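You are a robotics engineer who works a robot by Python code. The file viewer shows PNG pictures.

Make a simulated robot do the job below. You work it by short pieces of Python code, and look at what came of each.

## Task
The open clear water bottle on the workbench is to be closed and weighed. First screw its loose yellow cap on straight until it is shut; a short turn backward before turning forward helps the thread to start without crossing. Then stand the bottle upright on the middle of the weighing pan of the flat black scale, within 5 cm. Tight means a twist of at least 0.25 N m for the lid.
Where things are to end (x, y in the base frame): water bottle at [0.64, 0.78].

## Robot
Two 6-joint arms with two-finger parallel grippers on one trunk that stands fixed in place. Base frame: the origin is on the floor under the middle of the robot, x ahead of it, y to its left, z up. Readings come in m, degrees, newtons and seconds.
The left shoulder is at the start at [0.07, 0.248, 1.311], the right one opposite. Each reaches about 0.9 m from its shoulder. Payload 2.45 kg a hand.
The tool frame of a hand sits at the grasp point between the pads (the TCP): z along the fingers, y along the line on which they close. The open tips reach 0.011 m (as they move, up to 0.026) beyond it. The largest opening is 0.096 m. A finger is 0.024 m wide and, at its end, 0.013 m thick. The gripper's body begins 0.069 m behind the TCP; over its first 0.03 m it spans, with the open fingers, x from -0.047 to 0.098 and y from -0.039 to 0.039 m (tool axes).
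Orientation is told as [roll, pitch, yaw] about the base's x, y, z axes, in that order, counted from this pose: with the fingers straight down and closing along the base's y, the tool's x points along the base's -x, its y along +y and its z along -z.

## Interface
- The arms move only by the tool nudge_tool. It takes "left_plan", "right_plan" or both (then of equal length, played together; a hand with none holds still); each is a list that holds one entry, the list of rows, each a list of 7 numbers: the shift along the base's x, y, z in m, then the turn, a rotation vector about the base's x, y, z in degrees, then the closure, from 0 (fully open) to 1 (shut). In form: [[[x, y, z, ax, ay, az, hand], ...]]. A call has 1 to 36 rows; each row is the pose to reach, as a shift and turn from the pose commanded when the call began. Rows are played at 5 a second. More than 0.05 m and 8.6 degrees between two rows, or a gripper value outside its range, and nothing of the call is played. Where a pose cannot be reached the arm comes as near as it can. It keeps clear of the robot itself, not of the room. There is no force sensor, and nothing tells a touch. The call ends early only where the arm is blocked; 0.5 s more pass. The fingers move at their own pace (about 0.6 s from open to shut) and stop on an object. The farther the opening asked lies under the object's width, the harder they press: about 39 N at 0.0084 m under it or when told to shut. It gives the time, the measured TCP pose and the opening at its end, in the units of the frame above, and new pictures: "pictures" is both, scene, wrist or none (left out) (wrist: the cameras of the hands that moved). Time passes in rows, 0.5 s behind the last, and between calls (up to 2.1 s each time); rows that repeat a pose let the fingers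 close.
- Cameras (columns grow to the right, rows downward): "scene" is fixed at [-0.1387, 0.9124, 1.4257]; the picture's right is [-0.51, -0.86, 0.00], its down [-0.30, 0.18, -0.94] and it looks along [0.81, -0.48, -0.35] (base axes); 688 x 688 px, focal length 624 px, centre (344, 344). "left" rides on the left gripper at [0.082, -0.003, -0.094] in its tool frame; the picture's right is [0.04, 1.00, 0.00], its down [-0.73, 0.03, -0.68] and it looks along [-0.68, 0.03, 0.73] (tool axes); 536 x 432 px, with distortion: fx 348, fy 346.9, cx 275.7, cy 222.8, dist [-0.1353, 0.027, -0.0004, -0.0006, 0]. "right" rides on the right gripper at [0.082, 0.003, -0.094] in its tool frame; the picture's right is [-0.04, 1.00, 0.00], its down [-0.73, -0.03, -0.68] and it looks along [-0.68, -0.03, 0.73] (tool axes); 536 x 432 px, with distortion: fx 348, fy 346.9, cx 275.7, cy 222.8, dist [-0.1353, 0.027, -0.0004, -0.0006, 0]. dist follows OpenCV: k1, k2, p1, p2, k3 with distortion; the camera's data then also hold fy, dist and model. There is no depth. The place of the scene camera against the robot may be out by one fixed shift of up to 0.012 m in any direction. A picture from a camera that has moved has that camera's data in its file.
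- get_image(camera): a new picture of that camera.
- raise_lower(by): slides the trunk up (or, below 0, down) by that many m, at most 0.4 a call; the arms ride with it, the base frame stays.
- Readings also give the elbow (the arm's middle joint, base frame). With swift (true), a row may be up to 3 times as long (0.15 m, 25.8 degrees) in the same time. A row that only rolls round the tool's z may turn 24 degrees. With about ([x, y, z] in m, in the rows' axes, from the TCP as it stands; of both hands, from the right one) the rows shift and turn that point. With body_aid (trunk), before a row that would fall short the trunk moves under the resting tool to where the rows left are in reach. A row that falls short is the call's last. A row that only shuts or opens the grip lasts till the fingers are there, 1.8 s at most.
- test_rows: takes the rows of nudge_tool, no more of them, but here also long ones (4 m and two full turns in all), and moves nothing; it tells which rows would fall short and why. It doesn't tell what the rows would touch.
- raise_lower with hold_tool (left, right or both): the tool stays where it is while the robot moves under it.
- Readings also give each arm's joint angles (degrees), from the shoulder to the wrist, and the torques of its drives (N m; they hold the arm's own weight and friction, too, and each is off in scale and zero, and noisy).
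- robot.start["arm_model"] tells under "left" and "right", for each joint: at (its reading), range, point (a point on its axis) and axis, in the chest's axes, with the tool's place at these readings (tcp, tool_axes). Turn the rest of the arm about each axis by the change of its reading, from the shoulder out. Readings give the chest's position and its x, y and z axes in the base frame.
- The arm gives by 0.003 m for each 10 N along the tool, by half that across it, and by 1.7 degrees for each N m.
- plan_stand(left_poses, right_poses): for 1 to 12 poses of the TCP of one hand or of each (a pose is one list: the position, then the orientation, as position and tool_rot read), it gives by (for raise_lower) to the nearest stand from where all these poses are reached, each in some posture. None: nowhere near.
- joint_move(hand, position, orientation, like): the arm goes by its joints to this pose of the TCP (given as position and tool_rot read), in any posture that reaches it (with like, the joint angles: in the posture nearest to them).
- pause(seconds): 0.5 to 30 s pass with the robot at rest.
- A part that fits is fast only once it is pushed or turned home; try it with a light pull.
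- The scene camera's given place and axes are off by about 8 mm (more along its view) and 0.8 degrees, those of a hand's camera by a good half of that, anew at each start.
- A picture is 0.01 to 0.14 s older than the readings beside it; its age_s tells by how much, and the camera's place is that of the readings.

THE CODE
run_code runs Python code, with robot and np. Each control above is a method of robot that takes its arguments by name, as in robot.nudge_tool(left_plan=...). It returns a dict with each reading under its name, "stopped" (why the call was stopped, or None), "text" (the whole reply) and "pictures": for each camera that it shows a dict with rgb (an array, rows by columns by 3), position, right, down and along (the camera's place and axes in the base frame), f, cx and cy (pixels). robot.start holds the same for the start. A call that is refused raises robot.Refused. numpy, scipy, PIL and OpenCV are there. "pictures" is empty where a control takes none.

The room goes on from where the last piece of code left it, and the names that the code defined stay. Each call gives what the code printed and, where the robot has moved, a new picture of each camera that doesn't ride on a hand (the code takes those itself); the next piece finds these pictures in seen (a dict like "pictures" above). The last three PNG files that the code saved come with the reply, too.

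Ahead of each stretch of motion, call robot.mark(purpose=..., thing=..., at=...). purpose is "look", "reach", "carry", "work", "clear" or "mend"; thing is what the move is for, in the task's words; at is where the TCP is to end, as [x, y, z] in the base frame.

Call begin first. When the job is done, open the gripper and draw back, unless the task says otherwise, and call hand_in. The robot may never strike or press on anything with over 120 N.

Request:
begin()

```text
The code runs in /workdir/runs/start0.
time_s: 0.0
left_position: [0.4341, 0.4793, 1.2237]
left_tool_rot: [0.0, 0.0, 0.0]
left_width: 0.0959
left_joint angles: [170.0, 51.5, 0.0, 111.1, -56.6, -67.3, 17.8]
left_joint torques: [7.6, -9.26, -1.04, -3.84, -0.08, -0.05, 0.09]
left_elbow: [0.1403, 0.5418, 1.5386]
right_position: [0.6798, -0.2473, 1.1896]
right_tool_rot: [-0.1, 0.1, 0.0]
right_width: 0.0961
right_joint angles: [127.9, 0.1, 0.0, 66.0, 0.0, -61.8, 0.0]
right_joint torques: [21.44, -0.09, 0.71, -6.68, -0.13, 0.09, -0.08]
right_elbow: [0.385, -0.2523, 1.5173]
trunk travel left (down, up): [-0.795, 0.045]
chest position: [0.0051, 0.0015, 1.3106]
chest axes: [[1.0, 0.0, -0.0037], [0.0, 1.0, -0.0013], [0.0037, 0.0013, 1.0]]
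at 0 s; pictures: scene
```

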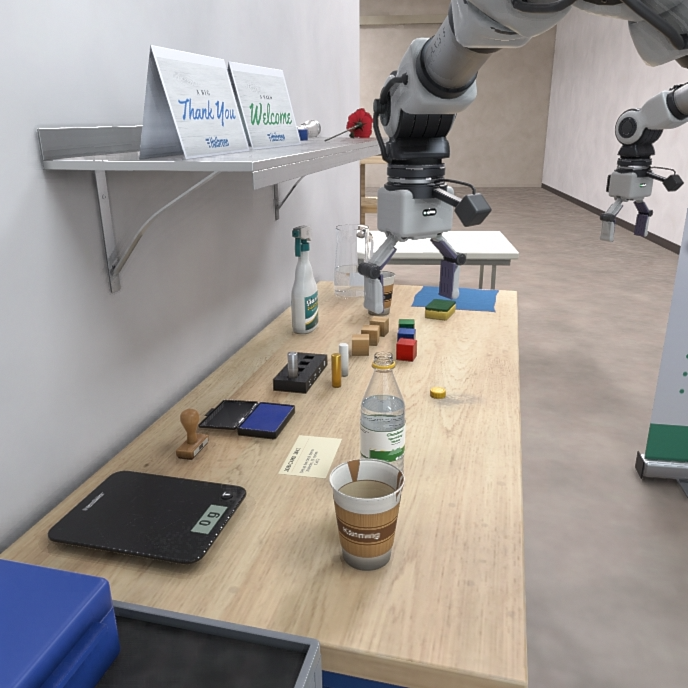

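```python
import json
from PIL import Image
print({k:(v if k not in('pictures',) else None) for k,v in robot.start.items()})
P={}
for c in ['scene','left','right']:
    r=robot.get_image(camera=c)
    p=r['pictures'][c]; P[c]=p
    print(c,{k:v for k,v in p.items() if k!='rgb'})
    Image.fromarray(p['rgb']).resize((p['rgb'].shape[1]*2,p['rgb'].shape[0]*2),Image.LANCZOS).save(c+'.png')
```

```text
{'stopped': None, 'text': 'time_s: 0.0\nleft_position: [0.4341, 0.4793, 1.2237]\nleft_tool_rot: [0.0, 0.0, 0.0]\nleft_width: 0.0959\nleft_joint angles: [170.0, 51.5, 0.0, 111.1, -56.6, -67.3, 17.8]\nleft_joint torques: [7.6, -9.26, -1.04, -3.84, -0.08, -0.05, 0.09]\nleft_elbow: [0.1403, 0.5418, 1.5386]\nright_position: [0.6798, -0.2473, 1.1896]\nright_tool_rot: [-0.1, 0.1, 0.0]\nright_width: 0.0961\nright_joint angles: [127.9, 0.1, 0.0, 66.0, 0.0, -61.8, 0.0]\nright_joint torques: [21.44, -0.09, 0.71, -6.68, -0.13, 0.09, -0.08]\nright_elbow: [0.385, -0.2523, 1.5173]\ntrunk travel left (down, up): [-0.795, 0.045]\nchest position: [0.0051, 0.0015, 1.3106]\nchest axes: [[1.0, 0.0, -0.0037], [0.0, 1.0, -0.0013], [0.0037, 0.0013, 1.0]]', 'time_s': 0.0, 'left_position': [0.4341, 0.4793, 1.2237], 'left_tool_rot': [0.0, 0.0, 0.0], 'left_width': 0.0959, 'left_joint angles': [170.0, 51.5, 0.0, 111.1, -56.6, -67.3, 17.8], 'left_joint torques': [7.6, -9.26, -1.04, -3.84, -0.08, -0.05, 0.09], 'left_elbow': [0.1403, 0.5418, 1.5386], 'right_position': [0.6798, -0.2473, 1.1896], 'right_tool_rot': [-0.1, 0.1, 0.0], 'right_width': 0.0961, 'right_joint angles': [127.9, 0.1, 0.0, 66.0, 0.0, -61.8, 0.0], 'right_joint torques': [21.44, -0.09, 0.71, -6.68, -0.13, 0.09, -0.08], 'right_elbow': [0.385, -0.2523, 1.5173], 'trunk travel left (down, up)': [-0.795, 0.045], 'chest position': [0.0051, 0.0015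, 1.3106], 'chest axes': [[1.0, 0.0, -0.0037], [0.0, 1.0, -0.0013], [0.0037, 0.0013, 1.0]], 'pictures': None, 'arm_model': {'left': {'at': [169.95, 51.47, 0.0, 111.15, -56.63, -67.27, 17.82], 'range': [[-66.0, 170.0], [-23.0, 147.0], [0.0, 0.0], [2.0, 144.0], [-164.0, 164.0], [-115.0, 115.0], [-172.0, 172.0]], 'point': [[0.0651, 0.1742, 0.0007], [0.0651, 0.2465, 0.0008], [0.0771, 0.3346, 0.0701], [0.1356, 0.5401, 0.2266], [0.2374, 0.5347, 0.2045], [0.4238, 0.4751, 0.1238], [0.4241, 0.4752, 0.0688]], 'axis': [[0.0, -1.0, -0.0013], [-0.9853, -0.0002, 0.1708], [0.0, 0.0, 0.0], [-0.1336, 0.624, -0.77], [-0.8806, 0.2817, 0.3811], [-0.3062, -0.952, -0.0039], [-0.0067, -0.0019, 1.0]], 'slides': [False, False, False, False, False, False, False], 'tcp': [0.4251, 0.4755, -0.0828], 'tool_axes': [[-1.0, 0.0003, -0.0067], [0.0002, 1.0, 0.0019], [0.0067, 0.0019, -1.0]]}, 'right': {'at': [127.92, 0.05, 0.0, 65.96, -0.01, -61.8, -0.03], 'range': [[-66.0, 170.0], [-23.0, 147.0], [0.0, 0.0], [2.0, 144.0], [-164.0, 164.0], [-115.0, 115.0], [-172.0, 172.0]], 'point': [[0.0651, -0.1777, 0.0003], [0.0651, -0.25, 0.0002], [0.1538, -0.2502, 0.0698], [0.3798, -0.2506, 0.2078], [0.4824, -0.2507, 0.1887], [0.6695, -0.2506, 0.0899], [0.6699, -0.2505, 0.0349]], 'axis': [[0.0, -1.0, -0.0013], [0.6175, 0.0011, -0.7866], [0.0, 0.0, 0.0], [0.0007, 1.0, 0.0019], [0.8843, 0.0002, -0.4669], [-0.0006, -1.0, -0.0017], [0.0064, 0.0017, -1.0]], 'slides': [False, False, False, False, False, False, False], 'tcp': [0.6708, -0.2503, -0.1167], 'tool_axes': [[-1.0, 0.0, -0.0064], [0.0, 1.0, 0.0017], [0.0064, 0.0017, -1.0]]}}}
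scene {'position': array([-0.1387,  0.9124,  1.4257]), 'right': array([-0.5089, -0.8608,  0.    ]), 'down': array([-0.3028,  0.179 , -0.9361]), 'along': array([ 0.8058, -0.4763, -0.3518]), 'f': 623.6, 'cx': 344.0, 'cy': 344.0, 'age_s': 0.11}
left {'position': array([0.3533, 0.4751, 1.3169]), 'right': array([-0.0394,  0.9992, -0.001 ]), 'down': array([0.7347, 0.0296, 0.6778]), 'along': array([ 0.6772,  0.026 , -0.7353]), 'f': 348.0, 'cx': 275.7, 'cy': 222.8, 'fy': 346.9, 'dist': array([-0.1353,  0.027 , -0.0004, -0.0006,  0.    ]), 'model': 'radial', 'age_s': 0.107}
right {'position': array([ 0.5974, -0.2444,  1.2833]), 'right': array([0.04  , 0.9992, 0.    ]), 'down': array([ 0.7347, -0.0294,  0.6778]), 'along': array([ 0.6772, -0.0271, -0.7353]), 'f': 348.0, 'cx': 275.7, 'cy': 222.8, 'fy': 346.9, 'dist': array([-0.1353,  0.027 , -0.0004, -0.0006,  0.    ]), 'model': 'radial', 'age_s': 0.113}
at 0 s; pictures: scene.png, left.png, right.png
```

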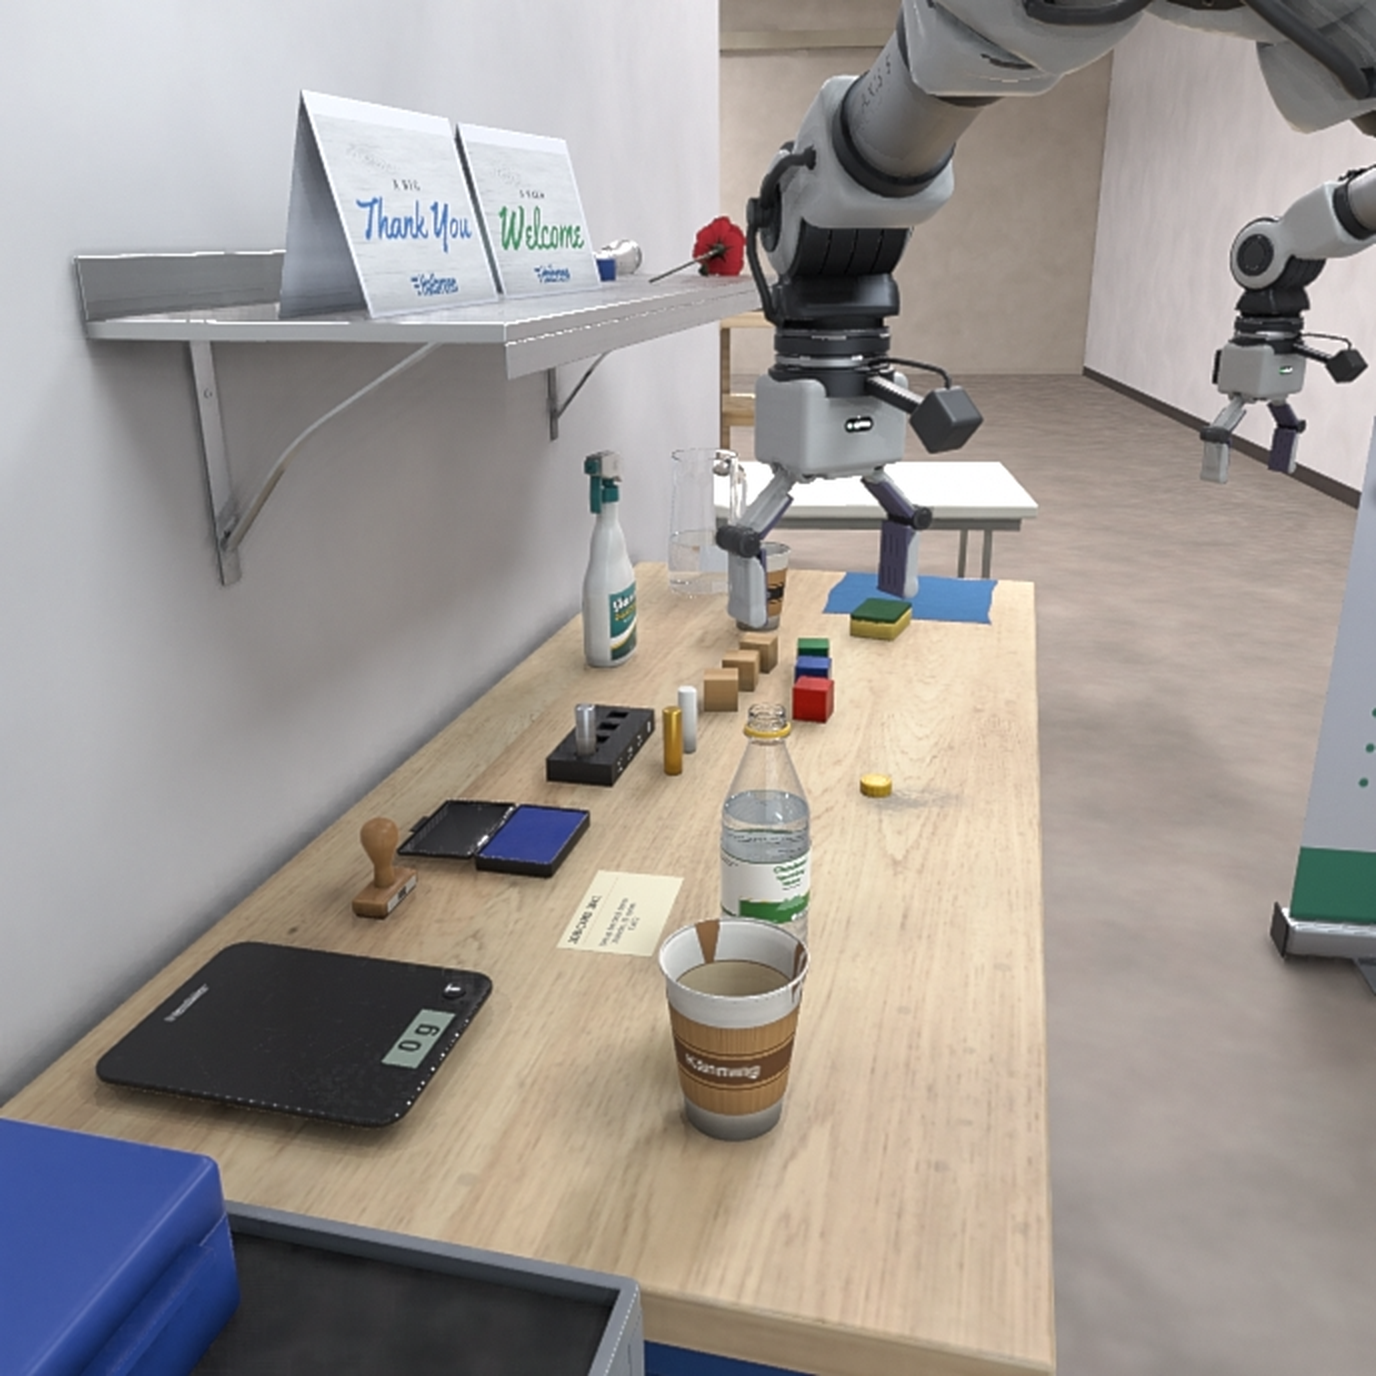

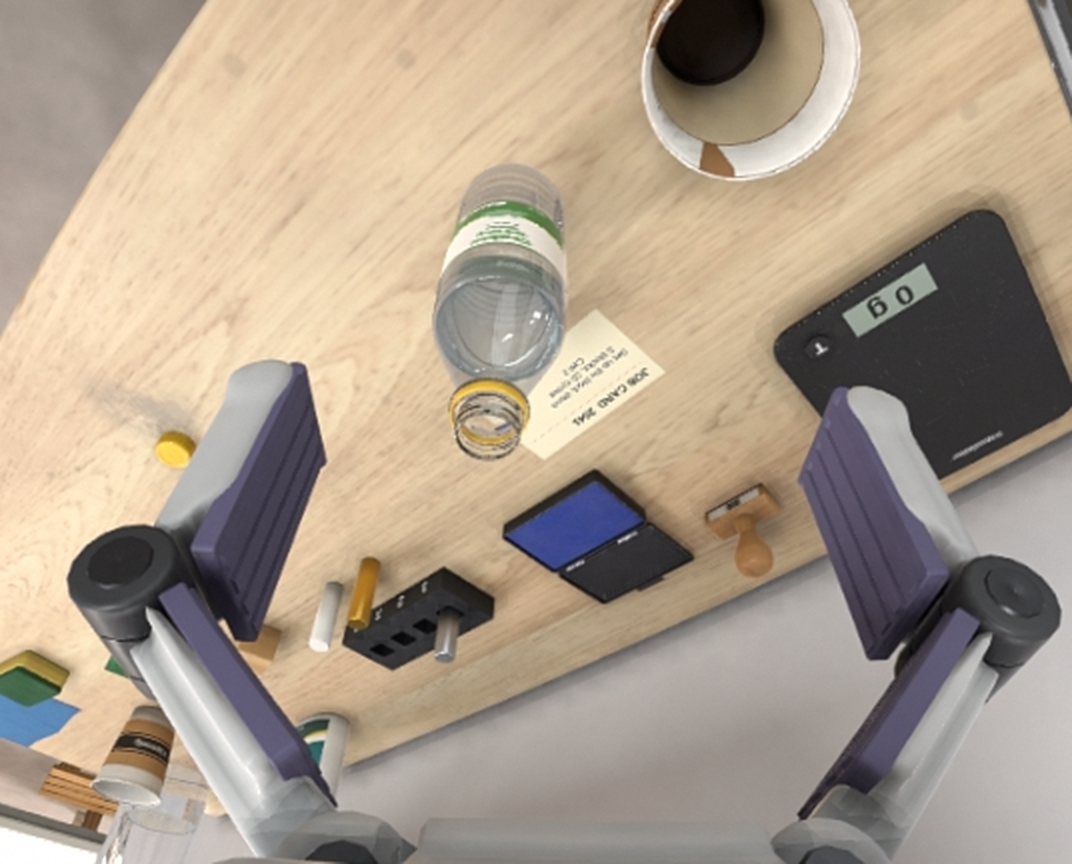

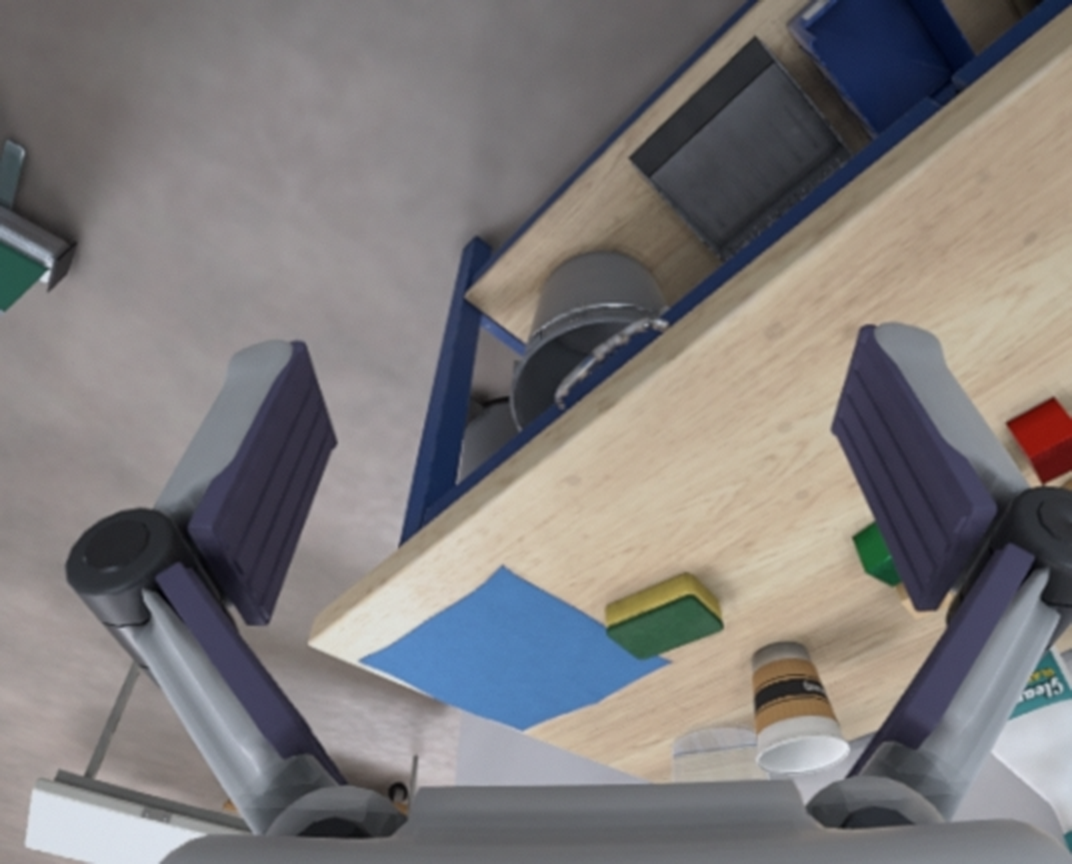

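```python
import cv2
from scipy.spatial.transform import Rotation as Rot
np.set_printoptions(precision=4,suppress=True)
def Kd(p):
    K=np.array([[p['f'],0,p['cx']],[0,p.get('fy',p['f']),p['cy']],[0,0,1.]])
    d=np.array(p.get('dist',np.zeros(5)),float)
    return K,d
def Rc(p): return np.array([p['right'],p['down'],p['along']],float)
def ray(p,u,v):
    K,d=Kd(p)
    n=cv2.undistortPointsIter(np.array([[[u,v]]],float),K,d,None,None,(3,100,1e-10))[0,0]
    w=Rc(p).T@np.array([n[0],n[1],1]); return np.array(p['position'],float),w/np.linalg.norm(w)
def proj(p,X):
    K,d=Kd(p); X=np.atleast_2d(np.array(X,float))
    c=(X-np.array(p['position']))@Rc(p).T
    return cv2.projectPoints(c,np.zeros(3),np.zeros(3),K,d)[0][:,0]
def onz(p,u,v,z):
    o,w=ray(p,u,v); return o+w*(z-o[2])/w[2]
def tri(*obs):
    A=np.zeros((3,3));b=np.zeros(3);rs=[ray(*o) for o in obs]
    for o,w in rs:
        M=np.eye(3)-np.outer(w,w);A+=M;b+=M@o
    X=np.linalg.solve(A,b)
    return X,[round(float(np.linalg.norm(np.cross(X-o,w))),4) for o,w in rs]
def crop(p,u0,v0,u1,v1,s,name,pts=None):
    im=cv2.resize(np.ascontiguousarray(p['rgb'][v0:v1,u0:u1]),None,fx=s,fy=s,interpolation=cv2.INTER_CUBIC)
    for u in range((u0//10+1)*10,u1,10):
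        x=int((u-u0+.5)*s); cv2.line(im,(x,0),(x,8),(255,0,0),1)
        if s*10>=50 or u%(20 if s*20>=50 else 50)==0: cv2.putText(im,str(u),(x-14,22),0,0.4,(255,0,0),1)
    for v in range((v0//10+1)*10,v1,10):
        y=int((v-v0+.5)*s); cv2.line(im,(0,y),(8,y),(255,0,0),1)
        if s*10>=50 or v%(20 if s*20>=50 else 50)==0: cv2.putText(im,str(v),(10,y+4),0,0.4,(255,0,0),1)
    if pts is not None:
        for u,v in pts: cv2.circle(im,(int((u-u0+.5)*s),int((v-v0+.5)*s)),1,(255,0,255),-1)
    Image.fromarray(im).save(name)
crop(P['scene'],340,335,460,485,8,'a.png')
crop(P['left'],190,70,310,245,7,'b.png')
crop(P['left'],60,195,120,255,12,'c.png')
S,L,Rr=P['scene'],P['left'],P['right']
h=lambda u,v:(u/2-.25,v/2-.25)
for n,s,l in [('mouth',(768,712),(487,430)),('cap',(876,781),(174,451)),('card1',(598,871),(543,459)),('card2',(684,877),(497,420)),('card3',(651,956),(598,309)),('card4',(556,947),(664,371)),('T',(453,990),(820,348)),('stamp',(379,835),(754,558)),('gold',(672,710),(357,622)),('cuprim',(734,958),(750,60))]:
    print(n,*tri((S,*h(*s)),(L,*h(*l))))
```

```text
mouth [0.5355 0.4535 1.105 ] [0.0046, 0.0046]
cap [0.7663 0.1567 0.8875] [0.0022, 0.0022]
card1 [0.7633 0.4799 0.8801] [0.0067, 0.0067]
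card2 [0.6945 0.4381 0.9002] [0.0147, 0.0147]
card3 [0.607  0.5131 0.8877] [0.0074, 0.0074]
card4 [0.6614 0.569  0.8849] [0.007, 0.007]
T [0.6164 0.6719 0.9083] [0.0088, 0.0088]
stamp [0.8057 0.6616 0.9478] [0.008, 0.008]
gold [0.9263 0.3076 0.9458] [0.0057, 0.0057]
cuprim [0.4146 0.5573 1.0044] [0.0041, 0.0041]
at 0 s; pictures: a.png, b.png, c.png
```

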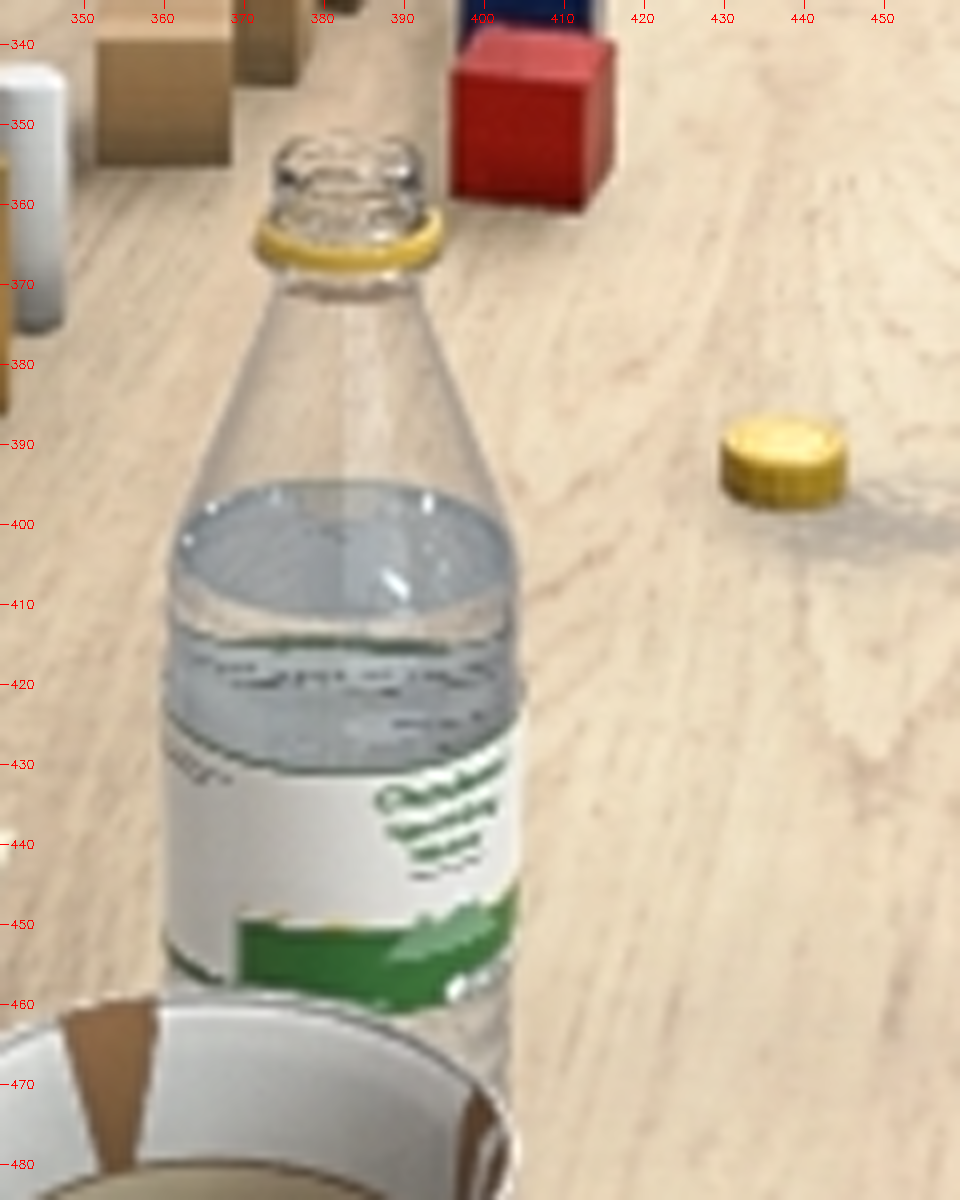

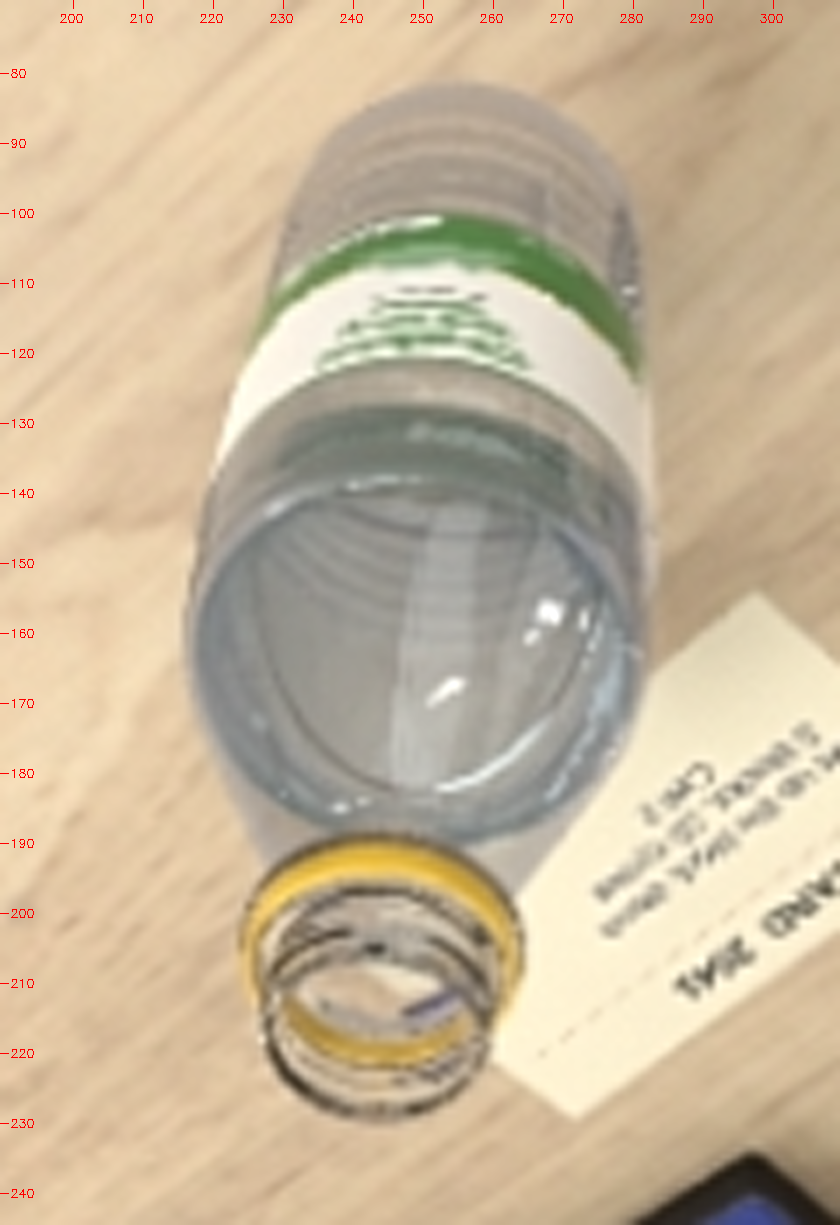

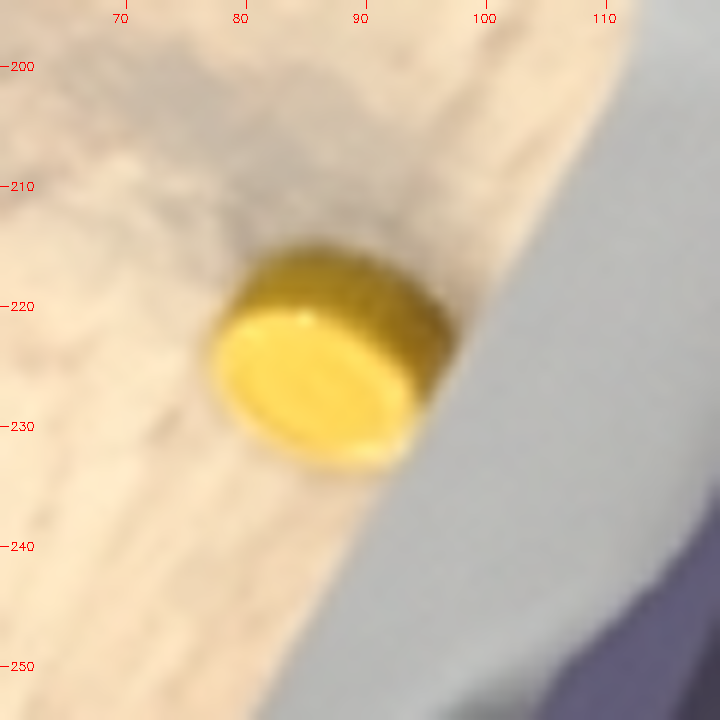

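```python
zt=0.88
for n,s in [('edge near',(1055,1370)),('edge far',(1033,582)),('back far',(637,564)),('back near',(0,1112)),('scale1',(235,938)),('scale2',(500,975)),('scale3',(395,1132)),('scale4',(85,1080)),('cupbase',(733,1110)),('red',(812,718)),('goldbase',(673,772)),('wood',(720,708)),('ink1',(552,876)),('ink2',(590,822)),('stamp',(385,905))]:
    print(n,onz(S,*h(*s),zt))
for n,s in [('edge',(208,0)),('edge',(0,330)),('back',(1072,425)),('back',(350,770)),('sc',(770,340)),('sc',(995,205))]:
    print(n,onz(L,*h(*s),zt))
for n,s in [('edge',(1072,50)),('corner',(309,643)),('red',(1045,440))]:
    print(n,onz(Rr,*h(*s),zt))
AM=robot.start['arm_model']
def fk(side,q,full=False):
    m=AM[side];T=np.eye(4);pts=[]
    for i in range(7):
        a=np.array(m['axis'][i]);p=np.array(m['point'][i])
        pts.append(T[:3,:3]@p+T[:3,3])
        if np.linalg.norm(a)<.5: continue
        R=Rot.from_rotvec(a/np.linalg.norm(a)*np.radians(q[i]-m['at'][i])).as_matrix()
        Ti=np.eye(4);Ti[:3,:3]=R;Ti[:3,3]=p-R@p;T=T@Ti
    pos=T[:3,:3]@np.array(m['tcp'])+T[:3,3];R=T[:3,:3]@np.array(m['tool_axes']).T
    return (pos,R,np.array(pts)) if full else (pos,R)
for e in [2,5,10,20,30,40,66]:
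    q=list(AM['left']['at']);q[3]=e
    _,_,pts=fk('left',q,True);print(e,np.linalg.norm(pts[5]-pts[1]))
for nm,l,r in [('L cap vert',[[0.766,0.157,0.9,0,0,0]],None),('L cap 8',[[0.766,0.157,0.9,0,-8,0]],None),('L cap 15',[[0.766,0.157,0.9,0,-15,0]],None),
   ('R bottle',None,[[0.535,0.455,0.97,0,-90,70]]),('R cap',None,[[0.766,0.157,0.9,0,-50,60]]),('L scale vert',[[0.64,0.78,1.13,0,0,0]],None),('L scale 35',[[0.64,0.78,1.13,0,-35,43]],None)]:
    try:
        kw={}
        if l:kw['left_poses']=l
        if r:kw['right_poses']=r
        print(nm,robot.plan_stand(**kw)['text'])
    except Exception as ex: print(nm,ex)
```

```text
edge near [0.1715 0.5133 0.88  ]
edge far [ 1.2485 -0.5516  0.88  ]
back far [ 1.6715 -0.0563  0.88  ]
back near [0.6631 0.961  0.88  ]
scale1 [0.803  0.7833 0.88  ]
scale2 [0.6441 0.6187 0.88  ]
scale3 [0.5132 0.745  0.88  ]
scale4 [0.6702 0.9094 0.88  ]
cupbase [0.421  0.5477 0.88  ]
red [0.9532 0.0991 0.88  ]
goldbase [0.9039 0.3152 0.88  ]
wood [1.0351 0.1749 0.88  ]
ink1 [0.7654 0.5189 0.88  ]
ink2 [0.8435 0.4426 0.88  ]
stamp [0.7919 0.6622 0.88  ]
edge [0.4182 0.2819 0.88  ]
edge [0.6468 0.0434 0.88  ]
back [0.7112 0.9566 0.88  ]
back [1.4836 0.1925 0.88  ]
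sc [0.6392 0.6517 0.88  ]
sc [0.5187 0.7848 0.88  ]
edge [0.6781 0.0444 0.88  ]
corner [ 1.2557 -0.5402  0.88  ]
red [0.9786 0.1554 0.88  ]
2 0.6880090334529059
5 0.6890879964821941
10 0.68984569943124
20 0.6874568480549413
30 0.6798821060247594
40 0.6671806869061279
66 0.6109916783085734
L cap vert by: None
L cap 8 by: None
L cap 15 by: -0.2
R bottle by: None
R cap by: None
L scale vert by: None
L scale 35 by: None
at 0 s; pictures: scene
```

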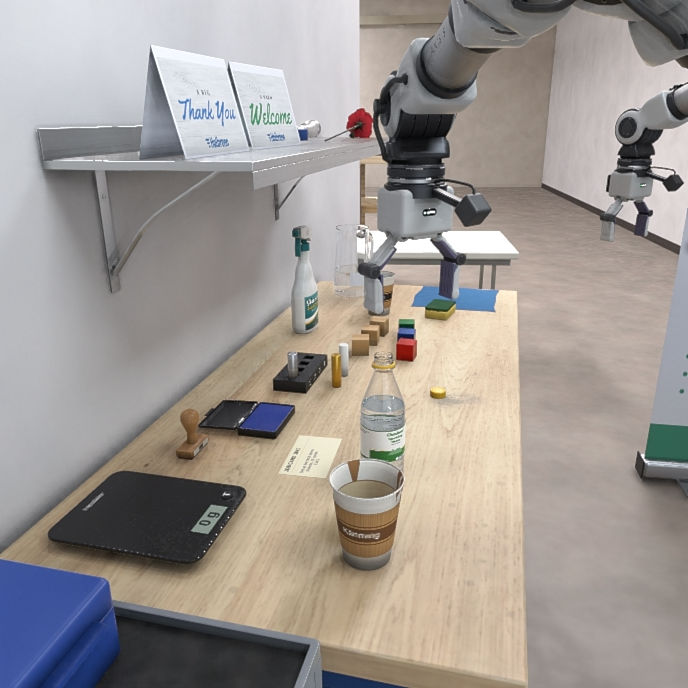

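```python
from scipy.optimize import least_squares
R0=np.diag([-1.,1,-1])
def Rt(rpy): return Rot.from_euler('xyz',rpy,degrees=True).as_matrix()@R0
def rpy(R): return Rot.from_matrix(R@R0.T).as_euler('xyz',degrees=True)
Rz=lambda a:Rot.from_euler('z',a,degrees=True).as_matrix()
Ry=lambda a:Rot.from_euler('y',a,degrees=True).as_matrix()
CH=np.array(robot.start['chest position']);CA=np.array(robot.start['chest axes']).T
def fkb(side,q,dz=0,full=False):
    p,R,pts=fk(side,q,True);c=CH+[0,0,dz]
    return (c+CA@p,CA@R,c+pts@CA.T) if full else (c+CA@p,CA@R)
print(fkb('left',robot.start['left_joint angles']))
idx=[0,1,3,4,5,6]
def ik(side,pos,R,dz,q0):
    rg=np.array(AM[side]['range'])[idx]
    def f(x):
        q=np.zeros(7);q[idx]=x;p,Rq=fkb(side,q,dz)
        return np.r_[(p-pos)*1000,Rot.from_matrix(Rq@R.T).as_rotvec()*200]
    s=least_squares(f,np.clip(np.array(q0,float)[idx],rg[:,0]+.01,rg[:,1]-.01),bounds=(rg[:,0],rg[:,1]))
    q=np.zeros(7);q[idx]=s.x;return q.round(1),round(float(np.linalg.norm(s.fun)),1)
q0=[120,0,0,60,0,-60,0]
for dz in [-0.1,-0.15,-0.2]:
  for t in [10,13,16]:
    print('cap',dz,t,*ik('left',np.array([.766,.157,.9]),Rt([0,-t,0]),dz,q0))
for dz in [0,-0.1,-0.15,-0.2]:
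  print('dz',dz)
  q=[150,40,0,90,-40,-80,120]
  for yaw in [160,120,60,0,-60,-120,-180]:
    q,e=ik('left',np.array([.535,.455,1.115]),Rt([0,-14,yaw]),dz,q);print(yaw,q,e)
# shelf
def onwall(p,u,v,c):
    o,w=ray(p,u,v);n=np.array([1,1,0]);return o+w*(c-o@n)/(w@n)
b=onwall(S,*h(88,325),1.65);print('shelf back',b, 'front',onz(S,*h(505,325),b[2]),onwall(S,*h(505,325),1.65-0.35),onwall(S,*h(510,378),1.65-0.35),'bracket',onwall(S,*h(232,583),1.65))
```

```text
(array([0.43  , 0.4771, 1.226 ]), array([[-1.    , -0.0004,  0.0038],
       [-0.0003,  1.    , -0.0001],
       [-0.0038, -0.0001, -1.    ]]))
cap -0.1 10 [ 96.5  -8.    0.   34.5  -0.6 -52.1   8.4] 0.0
cap -0.1 13 [ 99.4  -8.3   0.   41.5  -0.7 -44.9   8.8] 0.0
cap -0.1 16 [101.6  -8.6   0.   47.1  -1.1 -38.5   9.4] 0.0
cap -0.15 10 [102.8  -8.2   0.   39.    0.5 -53.8   7.9] 0.0
cap -0.15 13 [105.4  -8.5   0.   45.3   0.5 -47.2   8.1] 0.0
cap -0.15 16 [107.5  -8.8   0.   50.5   0.3 -41.    8.5] 0.0
cap -0.2 10 [107.9  -8.3   0.   40.6   1.3 -57.3   7.5] 0.0
cap -0.2 13 [110.5  -8.6   0.   46.7   1.4 -50.7   7.6] 0.0
cap -0.2 16 [112.6  -8.8   0.   51.9   1.4 -44.6   7.8] 0.0
dz 0
160 [132.1  26.4   0.   86.2 -30.8 -58.7 161.4] 0.0
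120 [135.1  25.1   0.   93.9 -42.3 -50.3 133.3] 0.0
60 [141.1  30.3   0.  105.2 -61.9 -36.4  90.5] 0.0
0 [145.2  40.7   0.  106.5 -58.3 -30.4  21.5] 0.0
-60 [142.   42.4   0.   96.5 -28.6 -40.4 -66.8] 0.0
-120 [ 134.2   35.3    0.    85.   -18.7  -57.1 -132.3] 0.0
-180 [ 134.3   27.6    0.    90.4  -33.1  -55.2 -172. ] 26.7
dz -0.1
160 [141.7  25.4   0.   83.4 -29.3 -70.7 159.2] 0.0
120 [145.2  24.2   0.   91.2 -38.1 -62.1 127.9] 0.0
60 [152.4  28.9   0.  102.5 -50.8 -47.7  79.2] 0.0
0 [156.9  38.6   0.  103.8 -47.2 -42.7  12.7] 0.0
-60 [152.8  40.4   0.   93.8 -27.1 -53.2 -65.3] 0.0
-120 [ 144.1   33.9    0.    82.2  -19.   -69.2 -130.2] 0.0
-180 [ 144.5   26.8    0.    88.5  -31.2  -66.7 -172. ] 33.0
dz -0.15
160 [145.2  24.4   0.   80.1 -28.  -77.2 157.4] 0.0
120 [149.1  23.1   0.   88.  -35.8 -68.4 124.8] 0.0
60 [156.7  27.4   0.   99.4 -45.6 -53.6  73.9] 0.0
0 [161.1  36.4   0.  100.7 -41.5 -48.8   8.4] 0.0
-60 [156.6  38.4   0.   90.6 -24.6 -59.7 -66. ] 0.0
-120 [ 147.6   32.5    0.    78.9  -17.9  -75.8 -130.2] 0.0
-180 [ 148.5   25.7    0.    86.   -29.6  -72.7 -172. ] 38.2
dz -0.2
160 [147.8  23.1   0.   75.4 -26.6 -84.1 155.3] 0.0
120 [152.   21.8   0.   83.5 -33.5 -75.  121.5] 0.0
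60 [160.1  25.6   0.   95.  -40.8 -59.8  69. ] 0.0
0 [164.2  33.8   0.   96.3 -36.1 -55.1   4.3] 0.0
-60 [159.4  35.8   0.   86.2 -21.6 -66.5 -67.1] 0.0
-120 [ 150.    30.7    0.    74.1  -16.3  -82.8 -130.6] 0.0
-180 [ 151.6   24.3    0.    82.2  -27.7  -78.9 -172. ] 44.6
shelf back [0.8351 0.8149 1.3582] front [0.6896 0.5689 1.3582] [0.7605 0.5395 1.3524] [0.7638 0.5362 1.3134] bracket [0.9213 0.7287 1.1417]
at 0 s; pictures: none, as the robot has not moved
```

```python
for t in [6,9,10,11,12,13,14,16,18,20]:
    print(t,robot.plan_stand(left_poses=[[0.766,0.157,0.908,0,-t,0]])['text'],end=' | ')
print()
p0=np.array(robot.start['left_position'])
for x,z,t in [(0.766,1.108,13),(0.766,1.108,8),(0.766,1.058,13),(0.766,1.008,13),(0.766,1.058,10),(0.78,1.108,10),(0.75,1.17,13)]:
    d=np.array([x,0.157,z])-p0
    print(x,z,t,robot.test_rows(left_plan=[[[*d,0,-t,0,0.3]]])['text'])
for t in [40,50,60,75,90]:
  for yaw in [20,43,60]:
    R=Rt([0,-t,yaw]);print(t,yaw,robot.plan_stand(left_poses=[[0.64,0.78,1.0,*rpy(R)]])['text'],robot.plan_stand(left_poses=[[0.64,0.78,1.0,*rpy(R@Rz(180))]])['text'],ik('left',np.array([.64,.78,1.0]),R,-0.15,[120,40,0,60,0,0,0]))
```

```text
6 by: None | 9 by: None | 10 by: None | 11 by: None | 12 by: None | 13 by: None | 14 by: -0.2 | 16 by: -0.2 | 18 by: -0.2 | 20 by: -0.2 | 
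0.766 1.108 13 every row is in reach
0.766 1.108 8 every row is in reach
0.766 1.058 13 every row is in reach
0.766 1.008 13 every row is in reach
0.766 1.058 10 every row is in reach
0.78 1.108 10 every row is in reach
0.75 1.17 13 every row is in reach
40 20 by: None by: None (array([120.5,  51.9,   0. ,  44.7,  -3.6, -30.6, -32.5]), 0.0)
40 43 by: -0.1 by: -0.1 (array([122.3,  47.9,   0. ,  51.3, -43.9, -25.8,  25.3]), 0.0)
40 60 by: None by: None (array([118.3,  43.3,   0. ,  47.8, -55.6, -33.9,  53.2]), 0.0)
50 20 by: -0.1 by: -0.1 (array([126. ,  55.8,   0. ,  55.5,   5. , -15.2, -45.6]), 0.0)
50 43 by: -0.1 by: -0.1 (array([126.2,  50.5,   0. ,  61.9, -89.2, -16.1,  67. ]), 0.0)
50 60 by: -0.1 by: -0.1 (array([121.5,  44.4,   0. ,  58.5, -89.9, -28.7,  85.1]), 0.0)
60 20 by: -0.2 by: -0.2 (array([ 127.8,   59.1,    0. ,   62.1, -106.6,    8.2,   63. ]), 0.0)
60 43 by: -0.2 by: -0.2 (array([126.9,  52.4,   0. ,  68.7,  36.3,  19.5, -61.1]), 0.0)
60 60 by: -0.2 by: -0.2 (array([121.6,  44.9,   0. ,  65.1,  58.9,  32.2, -65.1]), 0.0)
75 20 by: -0.2 by: -0.2 (array([124.1,  61.1,   0. ,  66.2, -57. ,  26.2,  13.3]), 0.0)
75 43 by: -0.2 by: -0.2 (array([122.8,  53. ,   0. ,  73.2,   3.3,  36.3, -28.7]), 0.0)
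75 60 by: -0.2 by: -0.2 (array([117.4,  44.3,   0. ,  69.4,  32.7,  45. , -38.8]), 0.0)
solution.py:74: UserWarning: Gimbal lock detected. Setting third angle to zero since it is not possible to uniquely determine all angles.
90 20 by: -0.3 by: -0.3 (array([113.5,  58.7,   0. ,  64.1, -48.1,  48.6,  12.1]), 0.0)
90 43 by: -0.3 by: -0.3 (array([113.8,  50.9,   0. ,  71.5,  -6.3,  54.4, -14.7]), 0.0)
90 60 by: -0.3 by: -0.3 (array([109.4,  42.4,   0. ,  67.5,  21.9,  59.3, -25.3]), 0.0)
at 0 s; pictures: scene
```

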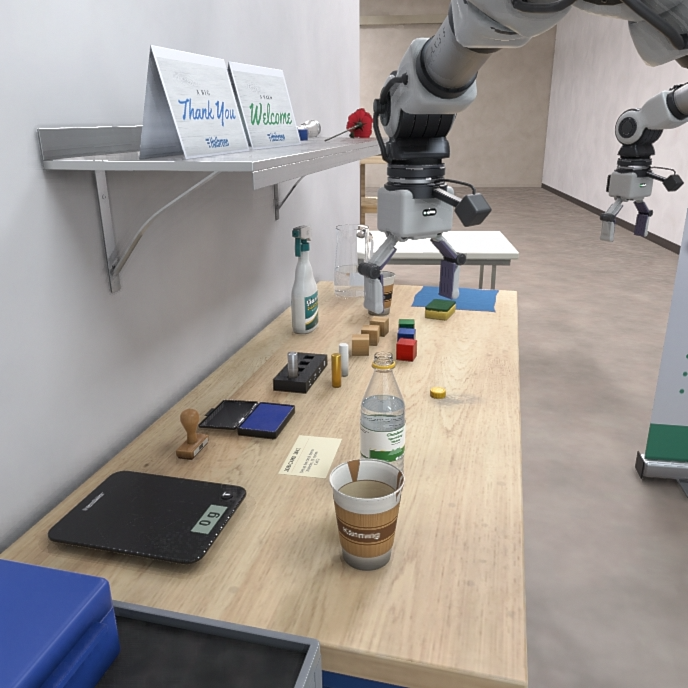

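```python
from scipy.spatial.transform import Slerp
cmd={s:[np.array(robot.start[s+'_position'],float),Rt(robot.start[s+'_tool_rot']),0.0] for s in['left','right']}
LOG=[];SH=[]   # readings, hand pictures with tool pose
def keep(r,tag):
    LOG.append((tag,r))
    for s in['left','right']:
        if s in r.get('pictures',{}):
            p=r['pictures'][s];p['tp']=np.array(r[s+'_position']);p['tR']=Rt(r[s+'_tool_rot']);p['w']=r[s+'_width'];p['side']=s;p['tag']=tag;SH.append(p)
def show(r,sides=('left',)):
    print('t',r['time_s'],'stopped',r['stopped'],'chest',r.get('chest position'))
    for s in sides:
        print(s,r[s+'_position'],r[s+'_tool_rot'],r[s+'_width'],'q',r[s+'_joint angles'],'tau',r[s+'_joint torques'])
        print('  err mm',((np.array(r[s+'_position'])-cmd[s][0])*1000).round(1),'deg',np.degrees(Rot.from_matrix(Rt(r[s+'_tool_rot'])@cmd[s][1].T).as_rotvec()).round(2))
def rows(s,poses):
    p0,Q,_=cmd[s]
    return [[*map(float,p-p0),*map(float,np.degrees(Rot.from_matrix(R@Q.T).as_rotvec())),float(g)] for p,R,g in poses]
def play(tag,pictures='wrist',test=False,**hands):
    kw={s+'_plan':[rows(s,ps)] for s,ps in hands.items()}
    if test: return robot.test_rows(**kw)['text']
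    r=robot.nudge_tool(pictures=pictures,**kw)
    for s,ps in hands.items(): cmd[s]=[np.array(ps[-1][0]),np.array(ps[-1][1]),ps[-1][2]]
    keep(r,tag);show(r,tuple(hands));return r
def ease(n,a=0.25):
    t=np.linspace(0,1,401);v=np.minimum(1,np.minimum(t,1-t)/a);s=np.cumsum(v);s=(s-s[0])/(s[-1]-s[0])
    return np.interp(np.arange(1,n+1)/n,t,s)
def line(a,b,n):
    sl=Slerp([0,1],Rot.from_matrix([a[1],b[1]]))
    return [(a[0]+(np.array(b[0])-a[0])*t,sl(min(t,1)).as_matrix(),a[2]+(b[2]-a[2])*t) for t in ease(n)]
def trunk(by,tag,pic=('left',)):
    r=robot.raise_lower(by=by)
    for s in cmd: cmd[s][0]=cmd[s][0]+[0,0,by]
    r['pictures']={s:robot.get_image(camera=s)['pictures'][s] for s in pic}
    keep(r,tag);show(r,('left','right'));return r
def save(p,name,s=2): Image.fromarray(cv2.resize(p['rgb'],None,fx=s,fy=s,interpolation=cv2.INTER_CUBIC)).save(name)
r0=dict(robot.start);r0['pictures']={'left':L,'right':Rr};keep(r0,'start')
robot.mark(purpose='reach',thing='yellow cap',at=[0.763,0.157,0.908])
ps=line(cmd['left'],(np.array([0.752,0.157,1.13]),Rt([0,-8,0]),0.4),14)
print(play('t',test=True,left=ps))
r=play('above cap',left=ps)
save(r['pictures']['left'],'a.png')
```

```text
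every row is in reach
t 4.2 stopped None chest [0.0059, -0.0012, 1.3101]
left [0.7496, 0.1551, 1.1317] [0.0, -8.1, 0.0] 0.0576 q [114.9, -8.8, 0.0, 48.9, 2.8, -57.4, 7.0] tau [19.51, 1.83, -0.98, -7.15, -0.14, 0.26, 0.15]
  err mm [-2.4 -1.9  1.7] deg [ 0.  -0.1  0. ]
at 4 s; pictures: scene, a.png
```

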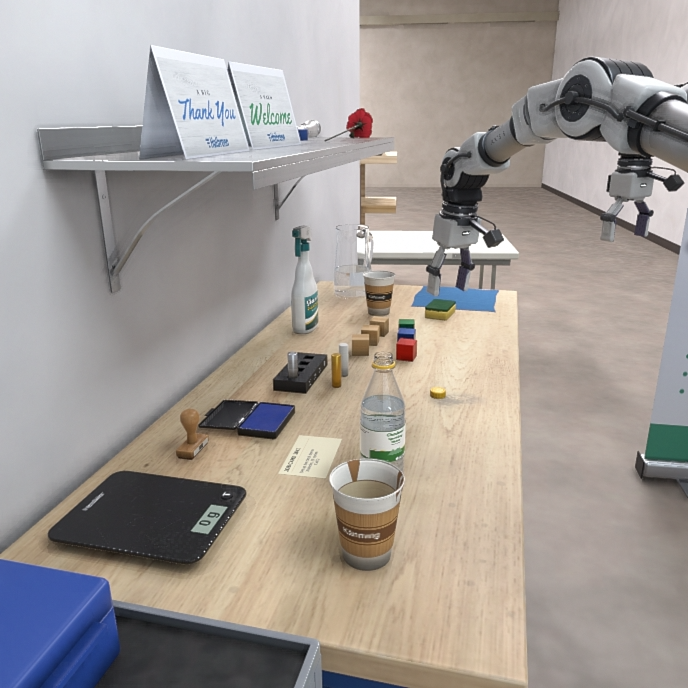

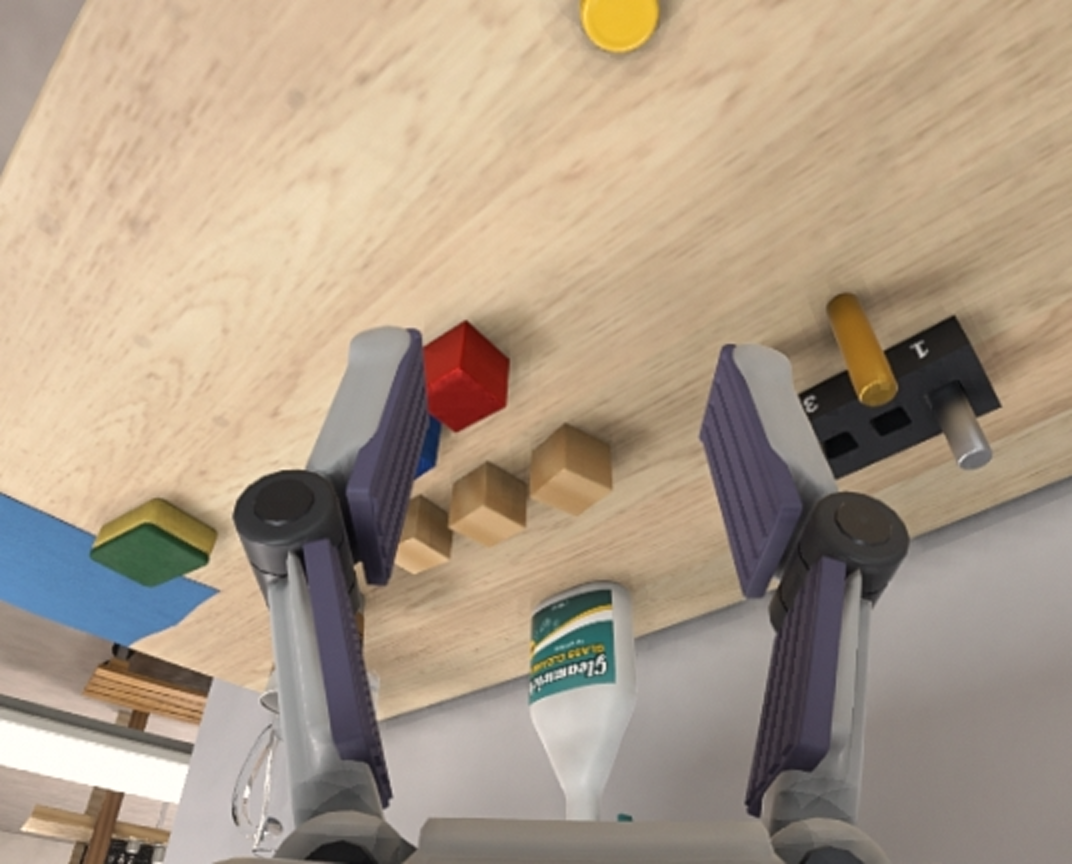

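```python
print(onz(r['pictures']['left'],310,8,0.893))
r=trunk(-0.15,'trunk down',('left','right'))
save(r['pictures']['left'],'a.png');save(r['pictures']['right'],'b.png')
```

```text
[0.7568 0.1851 0.893 ]
t 6.7 stopped None chest [0.0058, 0.0008, 1.1614]
left [0.7472, 0.1559, 0.9831] [0.0, -8.1, 0.0] 0.0576 q [114.8, -8.8, 0.0, 49.0, 2.8, -57.3, 7.0] tau [19.06, 0.62, -0.84, -7.47, -0.25, 0.16, 0.14]
  err mm [-4.8 -1.1  3.1] deg [ 0.  -0.1  0. ]
right [0.6797, -0.2492, 1.0396] [0.0, 0.1, 0.0] 0.0961 q [128.0, 0.0, 0.0, 66.3, -0.1, -61.5, 0.0] tau [20.93, -0.16, 0.62, -6.82, -0.12, 0.06, -0.08]
  err mm [-0.1 -1.9  0. ] deg [ 0.1 -0.  -0. ]
at 7 s; pictures: scene, a.png, b.png
```

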